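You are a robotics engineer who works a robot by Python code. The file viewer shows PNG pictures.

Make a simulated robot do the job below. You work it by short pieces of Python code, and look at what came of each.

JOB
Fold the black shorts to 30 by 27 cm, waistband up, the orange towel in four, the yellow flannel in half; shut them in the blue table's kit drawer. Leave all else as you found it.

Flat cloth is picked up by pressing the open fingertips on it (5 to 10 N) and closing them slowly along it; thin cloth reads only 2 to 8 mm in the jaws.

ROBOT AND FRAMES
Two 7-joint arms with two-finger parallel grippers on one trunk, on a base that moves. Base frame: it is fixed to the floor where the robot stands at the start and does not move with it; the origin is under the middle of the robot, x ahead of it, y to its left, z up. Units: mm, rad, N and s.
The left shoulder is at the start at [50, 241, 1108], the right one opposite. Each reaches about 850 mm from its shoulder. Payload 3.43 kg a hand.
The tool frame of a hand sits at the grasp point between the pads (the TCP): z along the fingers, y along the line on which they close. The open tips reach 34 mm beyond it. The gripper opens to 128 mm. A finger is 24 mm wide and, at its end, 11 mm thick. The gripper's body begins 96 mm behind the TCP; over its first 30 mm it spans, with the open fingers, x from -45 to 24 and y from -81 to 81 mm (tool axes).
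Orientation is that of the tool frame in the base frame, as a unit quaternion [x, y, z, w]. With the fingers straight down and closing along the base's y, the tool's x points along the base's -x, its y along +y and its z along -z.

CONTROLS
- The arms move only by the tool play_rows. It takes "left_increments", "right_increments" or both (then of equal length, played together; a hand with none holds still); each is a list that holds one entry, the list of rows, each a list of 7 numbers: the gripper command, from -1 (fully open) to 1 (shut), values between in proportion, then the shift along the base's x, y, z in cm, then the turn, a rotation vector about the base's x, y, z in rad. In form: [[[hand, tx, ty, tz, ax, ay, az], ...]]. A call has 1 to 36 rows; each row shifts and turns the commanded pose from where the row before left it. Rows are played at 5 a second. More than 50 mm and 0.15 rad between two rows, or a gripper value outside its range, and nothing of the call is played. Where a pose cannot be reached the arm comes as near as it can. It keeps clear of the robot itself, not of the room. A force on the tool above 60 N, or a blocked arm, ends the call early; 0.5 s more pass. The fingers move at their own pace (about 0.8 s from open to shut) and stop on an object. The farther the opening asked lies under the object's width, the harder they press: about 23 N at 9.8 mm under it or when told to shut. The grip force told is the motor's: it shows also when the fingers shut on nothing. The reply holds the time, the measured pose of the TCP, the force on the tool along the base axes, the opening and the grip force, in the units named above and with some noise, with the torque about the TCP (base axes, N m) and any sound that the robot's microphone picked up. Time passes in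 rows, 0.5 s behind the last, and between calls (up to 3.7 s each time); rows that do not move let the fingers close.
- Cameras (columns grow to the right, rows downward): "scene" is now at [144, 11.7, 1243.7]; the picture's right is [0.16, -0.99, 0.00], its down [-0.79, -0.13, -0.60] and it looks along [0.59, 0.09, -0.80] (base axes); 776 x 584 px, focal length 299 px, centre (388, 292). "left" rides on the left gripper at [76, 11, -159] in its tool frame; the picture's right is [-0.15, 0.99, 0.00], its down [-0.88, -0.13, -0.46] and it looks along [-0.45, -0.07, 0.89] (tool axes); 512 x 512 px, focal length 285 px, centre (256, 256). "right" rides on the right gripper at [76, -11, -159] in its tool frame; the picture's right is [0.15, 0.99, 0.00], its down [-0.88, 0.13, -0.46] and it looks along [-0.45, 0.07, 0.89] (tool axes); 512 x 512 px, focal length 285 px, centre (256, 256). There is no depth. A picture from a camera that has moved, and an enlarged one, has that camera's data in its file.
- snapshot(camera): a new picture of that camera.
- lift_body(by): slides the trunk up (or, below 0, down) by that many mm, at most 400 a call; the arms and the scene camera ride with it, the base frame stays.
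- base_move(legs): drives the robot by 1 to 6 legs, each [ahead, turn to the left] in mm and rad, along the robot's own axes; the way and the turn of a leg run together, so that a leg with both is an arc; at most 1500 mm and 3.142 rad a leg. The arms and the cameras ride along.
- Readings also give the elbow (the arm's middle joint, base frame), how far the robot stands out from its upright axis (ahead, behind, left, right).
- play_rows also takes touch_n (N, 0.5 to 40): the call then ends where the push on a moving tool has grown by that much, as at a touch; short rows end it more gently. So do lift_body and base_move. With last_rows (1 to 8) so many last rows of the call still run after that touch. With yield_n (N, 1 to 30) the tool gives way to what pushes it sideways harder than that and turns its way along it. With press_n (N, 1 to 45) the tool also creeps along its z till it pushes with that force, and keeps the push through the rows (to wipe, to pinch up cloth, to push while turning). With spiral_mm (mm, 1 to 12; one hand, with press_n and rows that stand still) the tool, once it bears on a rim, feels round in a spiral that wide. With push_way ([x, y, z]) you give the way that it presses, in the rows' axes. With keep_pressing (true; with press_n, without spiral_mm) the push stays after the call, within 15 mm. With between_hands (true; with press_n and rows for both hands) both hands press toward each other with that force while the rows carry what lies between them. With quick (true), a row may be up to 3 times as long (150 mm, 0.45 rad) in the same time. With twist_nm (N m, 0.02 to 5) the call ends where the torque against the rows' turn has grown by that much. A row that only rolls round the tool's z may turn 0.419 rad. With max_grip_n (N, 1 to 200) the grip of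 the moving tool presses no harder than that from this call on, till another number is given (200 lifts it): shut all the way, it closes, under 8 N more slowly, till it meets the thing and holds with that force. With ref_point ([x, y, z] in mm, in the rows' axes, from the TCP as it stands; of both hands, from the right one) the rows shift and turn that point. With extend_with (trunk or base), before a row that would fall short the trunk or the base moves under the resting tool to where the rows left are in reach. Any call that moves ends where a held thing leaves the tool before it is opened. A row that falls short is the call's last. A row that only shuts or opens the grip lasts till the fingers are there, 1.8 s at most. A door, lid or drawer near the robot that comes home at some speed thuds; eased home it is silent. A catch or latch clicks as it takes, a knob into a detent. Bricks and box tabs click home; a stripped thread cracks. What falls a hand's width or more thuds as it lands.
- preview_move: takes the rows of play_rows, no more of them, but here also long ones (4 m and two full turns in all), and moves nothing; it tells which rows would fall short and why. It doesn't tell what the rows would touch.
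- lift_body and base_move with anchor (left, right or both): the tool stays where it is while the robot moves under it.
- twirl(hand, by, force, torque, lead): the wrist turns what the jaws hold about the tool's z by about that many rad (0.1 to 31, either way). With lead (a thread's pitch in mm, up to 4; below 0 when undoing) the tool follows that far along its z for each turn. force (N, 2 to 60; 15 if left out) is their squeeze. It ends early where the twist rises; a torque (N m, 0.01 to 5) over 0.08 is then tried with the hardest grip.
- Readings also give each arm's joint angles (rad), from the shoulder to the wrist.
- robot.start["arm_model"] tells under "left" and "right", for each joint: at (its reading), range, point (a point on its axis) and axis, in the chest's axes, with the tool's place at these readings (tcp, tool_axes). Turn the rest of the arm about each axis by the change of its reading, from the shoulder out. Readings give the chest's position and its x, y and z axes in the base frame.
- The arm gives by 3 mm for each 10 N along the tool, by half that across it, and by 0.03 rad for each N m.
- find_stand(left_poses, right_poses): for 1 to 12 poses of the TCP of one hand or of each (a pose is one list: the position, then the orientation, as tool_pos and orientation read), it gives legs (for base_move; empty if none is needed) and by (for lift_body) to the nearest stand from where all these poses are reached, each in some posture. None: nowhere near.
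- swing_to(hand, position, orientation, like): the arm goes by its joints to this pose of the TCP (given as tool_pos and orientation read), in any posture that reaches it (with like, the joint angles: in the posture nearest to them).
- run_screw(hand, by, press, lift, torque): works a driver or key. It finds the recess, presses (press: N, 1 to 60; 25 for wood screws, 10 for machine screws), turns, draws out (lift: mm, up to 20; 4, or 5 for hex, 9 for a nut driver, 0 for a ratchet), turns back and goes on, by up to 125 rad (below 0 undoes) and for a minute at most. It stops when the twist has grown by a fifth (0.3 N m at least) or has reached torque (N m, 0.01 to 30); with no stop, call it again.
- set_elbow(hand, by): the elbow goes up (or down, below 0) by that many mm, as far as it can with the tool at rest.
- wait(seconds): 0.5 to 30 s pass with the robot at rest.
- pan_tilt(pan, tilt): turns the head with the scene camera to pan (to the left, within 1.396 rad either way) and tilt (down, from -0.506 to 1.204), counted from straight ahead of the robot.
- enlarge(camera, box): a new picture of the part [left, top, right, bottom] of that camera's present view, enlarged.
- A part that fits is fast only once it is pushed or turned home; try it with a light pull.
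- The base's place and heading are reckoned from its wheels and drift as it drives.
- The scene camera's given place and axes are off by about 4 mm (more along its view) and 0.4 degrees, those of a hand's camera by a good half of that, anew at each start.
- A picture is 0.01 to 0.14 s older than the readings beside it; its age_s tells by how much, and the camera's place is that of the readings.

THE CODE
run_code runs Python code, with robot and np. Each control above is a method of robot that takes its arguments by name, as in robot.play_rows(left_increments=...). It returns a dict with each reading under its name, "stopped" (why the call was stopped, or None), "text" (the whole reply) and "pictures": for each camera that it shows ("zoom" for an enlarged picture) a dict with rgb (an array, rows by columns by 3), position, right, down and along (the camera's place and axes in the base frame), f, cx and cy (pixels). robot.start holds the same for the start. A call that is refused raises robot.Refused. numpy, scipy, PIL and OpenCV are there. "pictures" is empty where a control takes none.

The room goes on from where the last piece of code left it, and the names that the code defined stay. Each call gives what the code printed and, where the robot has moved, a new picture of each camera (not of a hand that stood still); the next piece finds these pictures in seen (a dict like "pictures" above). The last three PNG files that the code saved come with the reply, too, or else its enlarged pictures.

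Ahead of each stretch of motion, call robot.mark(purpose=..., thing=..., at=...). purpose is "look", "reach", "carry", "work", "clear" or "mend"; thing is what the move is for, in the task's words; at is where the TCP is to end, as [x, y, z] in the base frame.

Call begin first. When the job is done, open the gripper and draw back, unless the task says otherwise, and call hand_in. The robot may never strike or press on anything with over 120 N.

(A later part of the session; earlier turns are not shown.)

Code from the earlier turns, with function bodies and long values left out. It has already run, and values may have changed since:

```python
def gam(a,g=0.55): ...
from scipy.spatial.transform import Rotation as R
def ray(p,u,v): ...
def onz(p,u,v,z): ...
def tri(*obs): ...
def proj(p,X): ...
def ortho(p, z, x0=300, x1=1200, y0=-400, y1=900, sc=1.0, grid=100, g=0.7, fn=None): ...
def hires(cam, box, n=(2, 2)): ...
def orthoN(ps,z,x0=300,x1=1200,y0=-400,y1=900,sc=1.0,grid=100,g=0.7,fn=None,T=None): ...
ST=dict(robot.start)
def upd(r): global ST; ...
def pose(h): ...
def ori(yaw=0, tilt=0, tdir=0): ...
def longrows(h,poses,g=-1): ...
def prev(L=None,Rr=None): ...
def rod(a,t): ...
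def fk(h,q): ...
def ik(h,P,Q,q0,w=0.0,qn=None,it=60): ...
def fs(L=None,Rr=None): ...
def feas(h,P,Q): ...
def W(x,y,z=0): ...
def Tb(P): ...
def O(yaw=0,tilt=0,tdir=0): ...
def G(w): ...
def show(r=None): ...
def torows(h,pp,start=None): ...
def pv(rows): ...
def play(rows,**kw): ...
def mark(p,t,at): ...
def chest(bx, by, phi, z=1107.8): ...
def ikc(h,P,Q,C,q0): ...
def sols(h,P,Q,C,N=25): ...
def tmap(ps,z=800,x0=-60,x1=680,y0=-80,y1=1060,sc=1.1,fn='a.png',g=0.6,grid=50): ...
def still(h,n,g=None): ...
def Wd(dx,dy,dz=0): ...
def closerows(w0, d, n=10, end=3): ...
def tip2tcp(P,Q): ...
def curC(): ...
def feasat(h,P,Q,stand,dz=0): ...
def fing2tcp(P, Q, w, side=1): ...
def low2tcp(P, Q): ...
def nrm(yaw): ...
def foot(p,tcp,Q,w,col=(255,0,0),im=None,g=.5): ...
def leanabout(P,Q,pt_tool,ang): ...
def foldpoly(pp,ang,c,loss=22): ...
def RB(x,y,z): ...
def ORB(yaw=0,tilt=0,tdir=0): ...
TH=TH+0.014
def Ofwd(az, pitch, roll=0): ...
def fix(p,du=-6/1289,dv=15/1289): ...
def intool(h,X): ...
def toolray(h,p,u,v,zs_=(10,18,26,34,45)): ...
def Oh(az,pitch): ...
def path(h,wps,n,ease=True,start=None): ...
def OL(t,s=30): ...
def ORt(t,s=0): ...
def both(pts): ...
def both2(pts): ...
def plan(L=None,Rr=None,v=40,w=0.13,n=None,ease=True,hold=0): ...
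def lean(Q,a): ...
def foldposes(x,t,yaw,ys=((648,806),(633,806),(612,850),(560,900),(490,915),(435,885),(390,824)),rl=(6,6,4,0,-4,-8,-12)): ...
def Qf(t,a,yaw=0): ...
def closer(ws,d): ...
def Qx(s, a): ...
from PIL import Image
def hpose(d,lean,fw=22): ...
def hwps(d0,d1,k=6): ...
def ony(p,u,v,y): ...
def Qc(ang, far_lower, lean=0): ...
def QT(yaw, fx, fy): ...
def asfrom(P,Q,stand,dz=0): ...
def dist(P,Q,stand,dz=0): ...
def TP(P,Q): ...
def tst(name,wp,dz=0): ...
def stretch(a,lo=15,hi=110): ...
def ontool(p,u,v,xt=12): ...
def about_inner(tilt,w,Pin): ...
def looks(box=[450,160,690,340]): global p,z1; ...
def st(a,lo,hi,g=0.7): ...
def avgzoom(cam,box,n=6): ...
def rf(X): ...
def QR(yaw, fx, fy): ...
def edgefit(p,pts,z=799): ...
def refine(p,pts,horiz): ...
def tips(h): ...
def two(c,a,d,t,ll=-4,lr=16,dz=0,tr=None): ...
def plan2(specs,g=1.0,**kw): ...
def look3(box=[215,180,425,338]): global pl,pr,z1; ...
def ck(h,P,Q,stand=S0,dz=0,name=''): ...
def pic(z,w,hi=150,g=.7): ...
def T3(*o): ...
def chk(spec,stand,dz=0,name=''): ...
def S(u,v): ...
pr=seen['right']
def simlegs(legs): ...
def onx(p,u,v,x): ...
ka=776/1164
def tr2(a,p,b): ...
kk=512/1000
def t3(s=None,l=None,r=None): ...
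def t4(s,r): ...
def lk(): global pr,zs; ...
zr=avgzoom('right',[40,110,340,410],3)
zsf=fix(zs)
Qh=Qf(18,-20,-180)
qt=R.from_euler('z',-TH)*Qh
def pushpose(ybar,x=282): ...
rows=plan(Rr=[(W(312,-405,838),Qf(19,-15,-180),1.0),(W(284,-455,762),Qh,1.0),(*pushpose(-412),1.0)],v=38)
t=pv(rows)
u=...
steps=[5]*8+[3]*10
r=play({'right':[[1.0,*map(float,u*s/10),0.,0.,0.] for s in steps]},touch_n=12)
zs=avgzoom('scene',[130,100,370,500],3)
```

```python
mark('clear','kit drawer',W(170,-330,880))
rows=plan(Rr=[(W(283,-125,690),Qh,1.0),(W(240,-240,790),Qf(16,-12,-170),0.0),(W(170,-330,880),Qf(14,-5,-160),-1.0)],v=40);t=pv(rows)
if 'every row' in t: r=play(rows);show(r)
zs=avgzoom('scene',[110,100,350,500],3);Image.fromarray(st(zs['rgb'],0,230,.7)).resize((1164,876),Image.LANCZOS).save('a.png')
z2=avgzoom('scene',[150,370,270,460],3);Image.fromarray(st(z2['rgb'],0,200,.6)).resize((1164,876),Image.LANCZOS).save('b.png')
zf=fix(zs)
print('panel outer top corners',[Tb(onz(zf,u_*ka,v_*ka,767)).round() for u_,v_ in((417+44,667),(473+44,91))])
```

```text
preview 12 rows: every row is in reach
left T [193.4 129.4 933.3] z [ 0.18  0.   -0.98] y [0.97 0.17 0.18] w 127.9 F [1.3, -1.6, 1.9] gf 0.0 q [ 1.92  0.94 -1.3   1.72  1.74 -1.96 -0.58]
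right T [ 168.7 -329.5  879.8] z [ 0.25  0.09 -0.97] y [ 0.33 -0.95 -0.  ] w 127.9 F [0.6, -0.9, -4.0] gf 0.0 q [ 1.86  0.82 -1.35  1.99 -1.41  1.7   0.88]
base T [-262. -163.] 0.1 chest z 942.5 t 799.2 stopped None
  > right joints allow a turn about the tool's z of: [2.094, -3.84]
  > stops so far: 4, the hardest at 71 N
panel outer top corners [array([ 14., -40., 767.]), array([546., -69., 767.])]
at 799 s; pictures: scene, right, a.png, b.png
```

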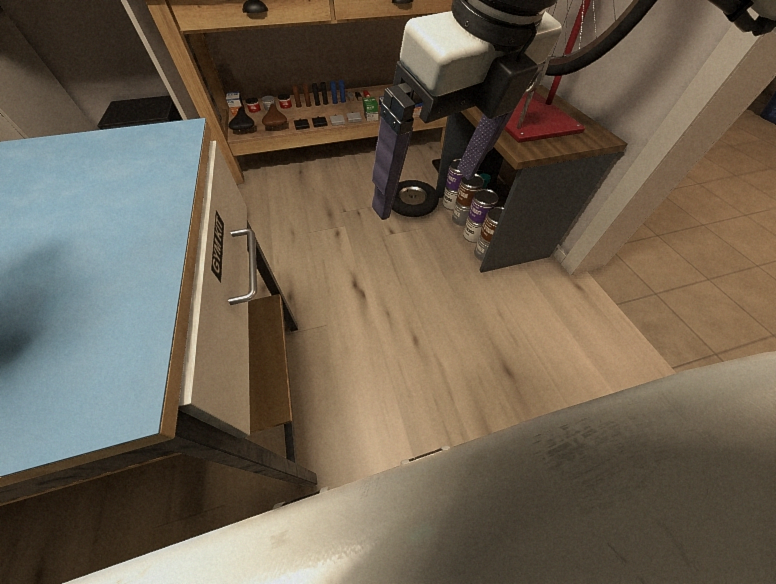

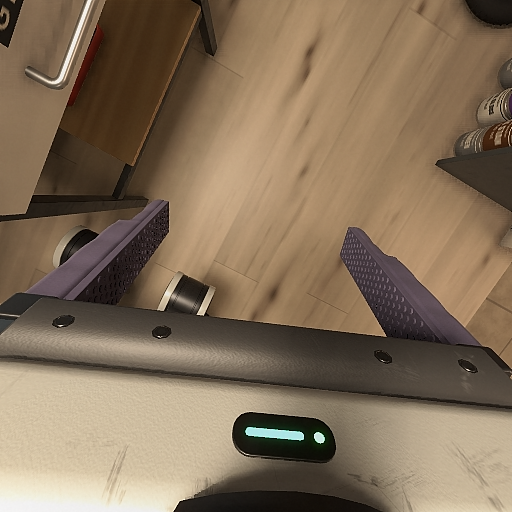

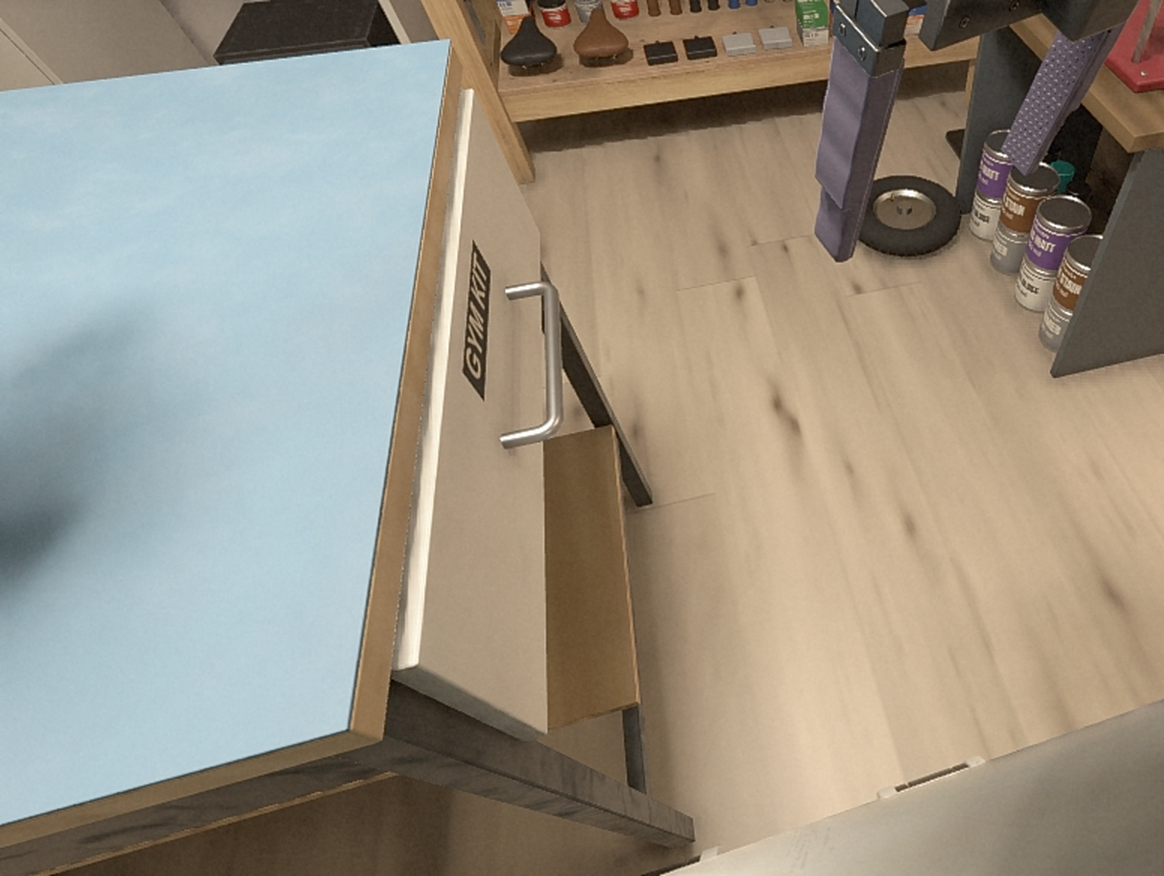

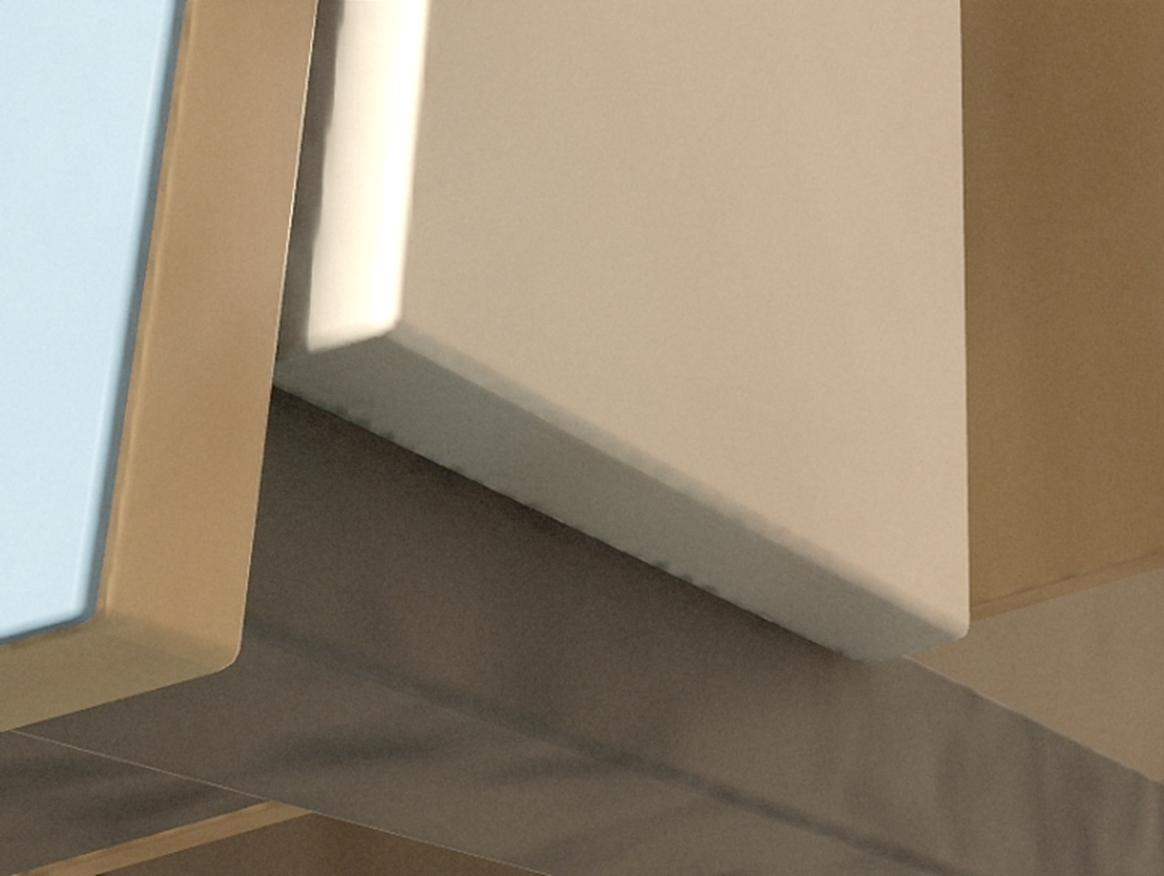

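```python
print('panel outer top corners',[Tb(onz(zf,u_*ka,v_*ka,767)).round() for u_,v_ in((417,667),(473,91))],'table corners',[Tb(onz(zf,u_*ka,v_*ka,799)).round() for u_,v_ in((355,729),(451,41))])
z3=avgzoom('right',[20,0,220,200],3);Image.fromarray(st(z3['rgb'],0,200,.6)).resize((800,800),Image.LANCZOS).save('a.png')
p0=robot.start['pictures']
Image.fromarray(gam(p0['scene']['rgb'],.6)).resize((1164,876),Image.LANCZOS).save('b.png')
pr=robot.snapshot(camera='right')['pictures']['right']
print([Tb(onz(pr,88,60,z)).round() for z in (150,200,250)])
print(ST['left_width'],ST['right_width'])
```

```text
panel outer top corners [array([ 20., -20., 767.]), array([558., -31., 767.])] table corners [array([-13., -16., 799.]), array([587., -25., 799.])]
[array([322., 248., 150.]), array([315., 217., 200.]), array([308., 186., 250.])]
127.9 127.9
at 799 s; pictures: a.png, b.png
```

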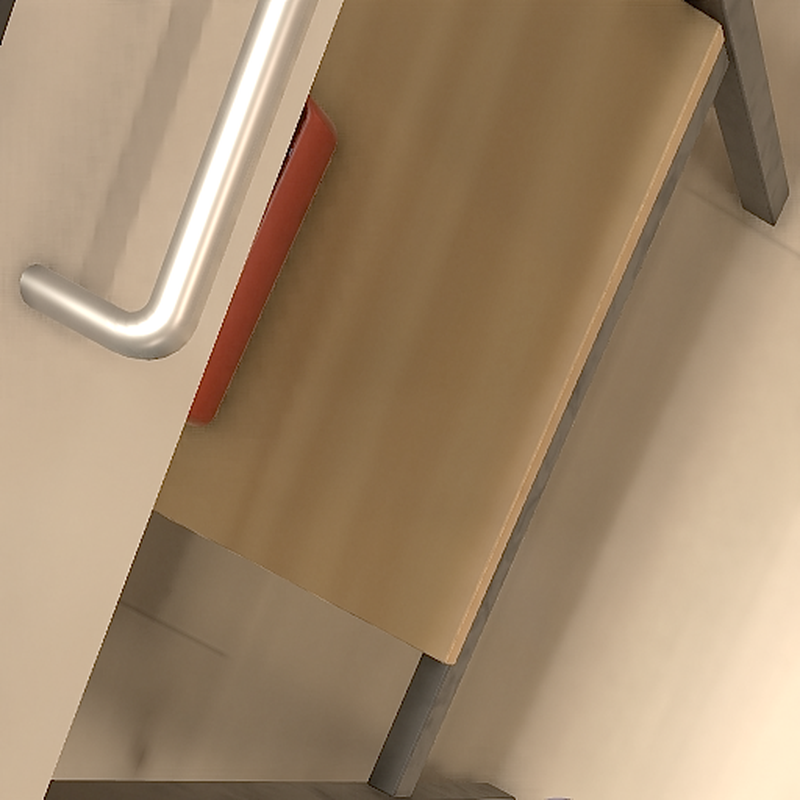

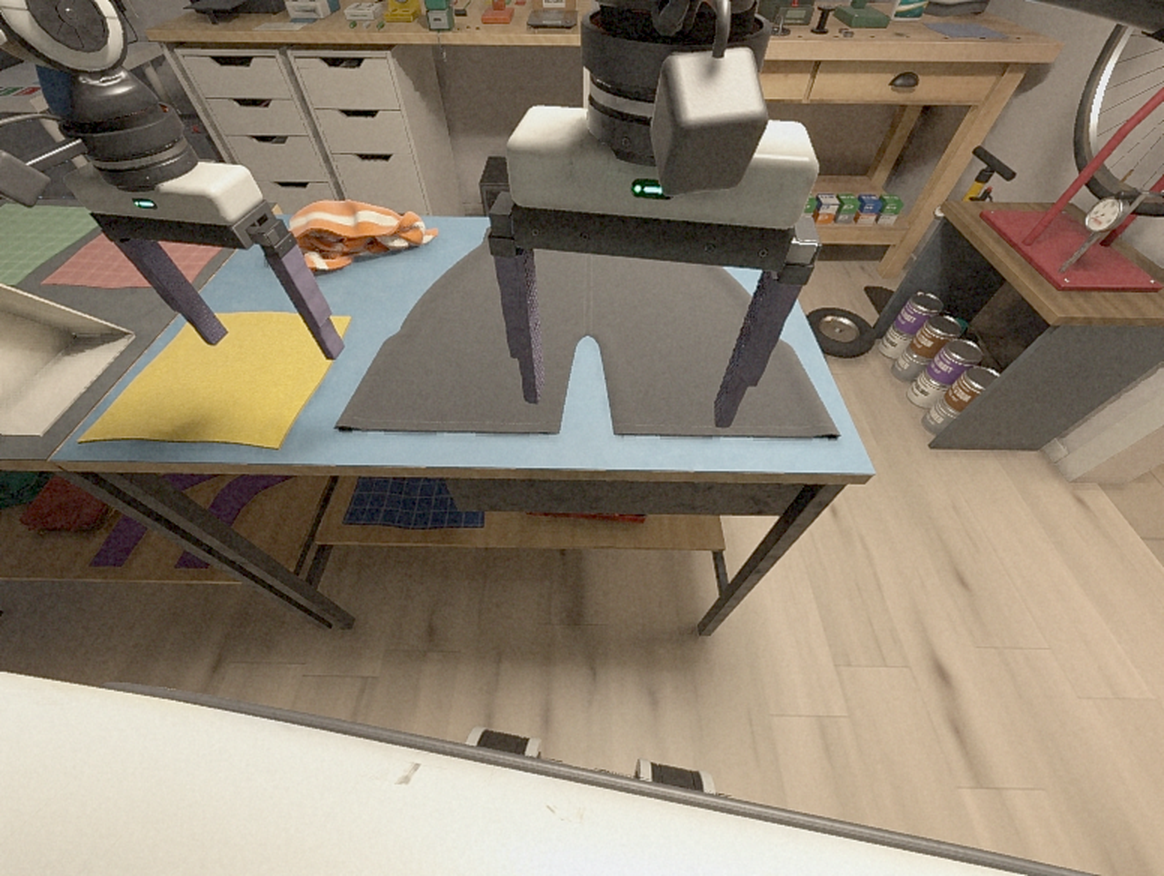

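Request:
hand_in()

```text
Handed in.
```

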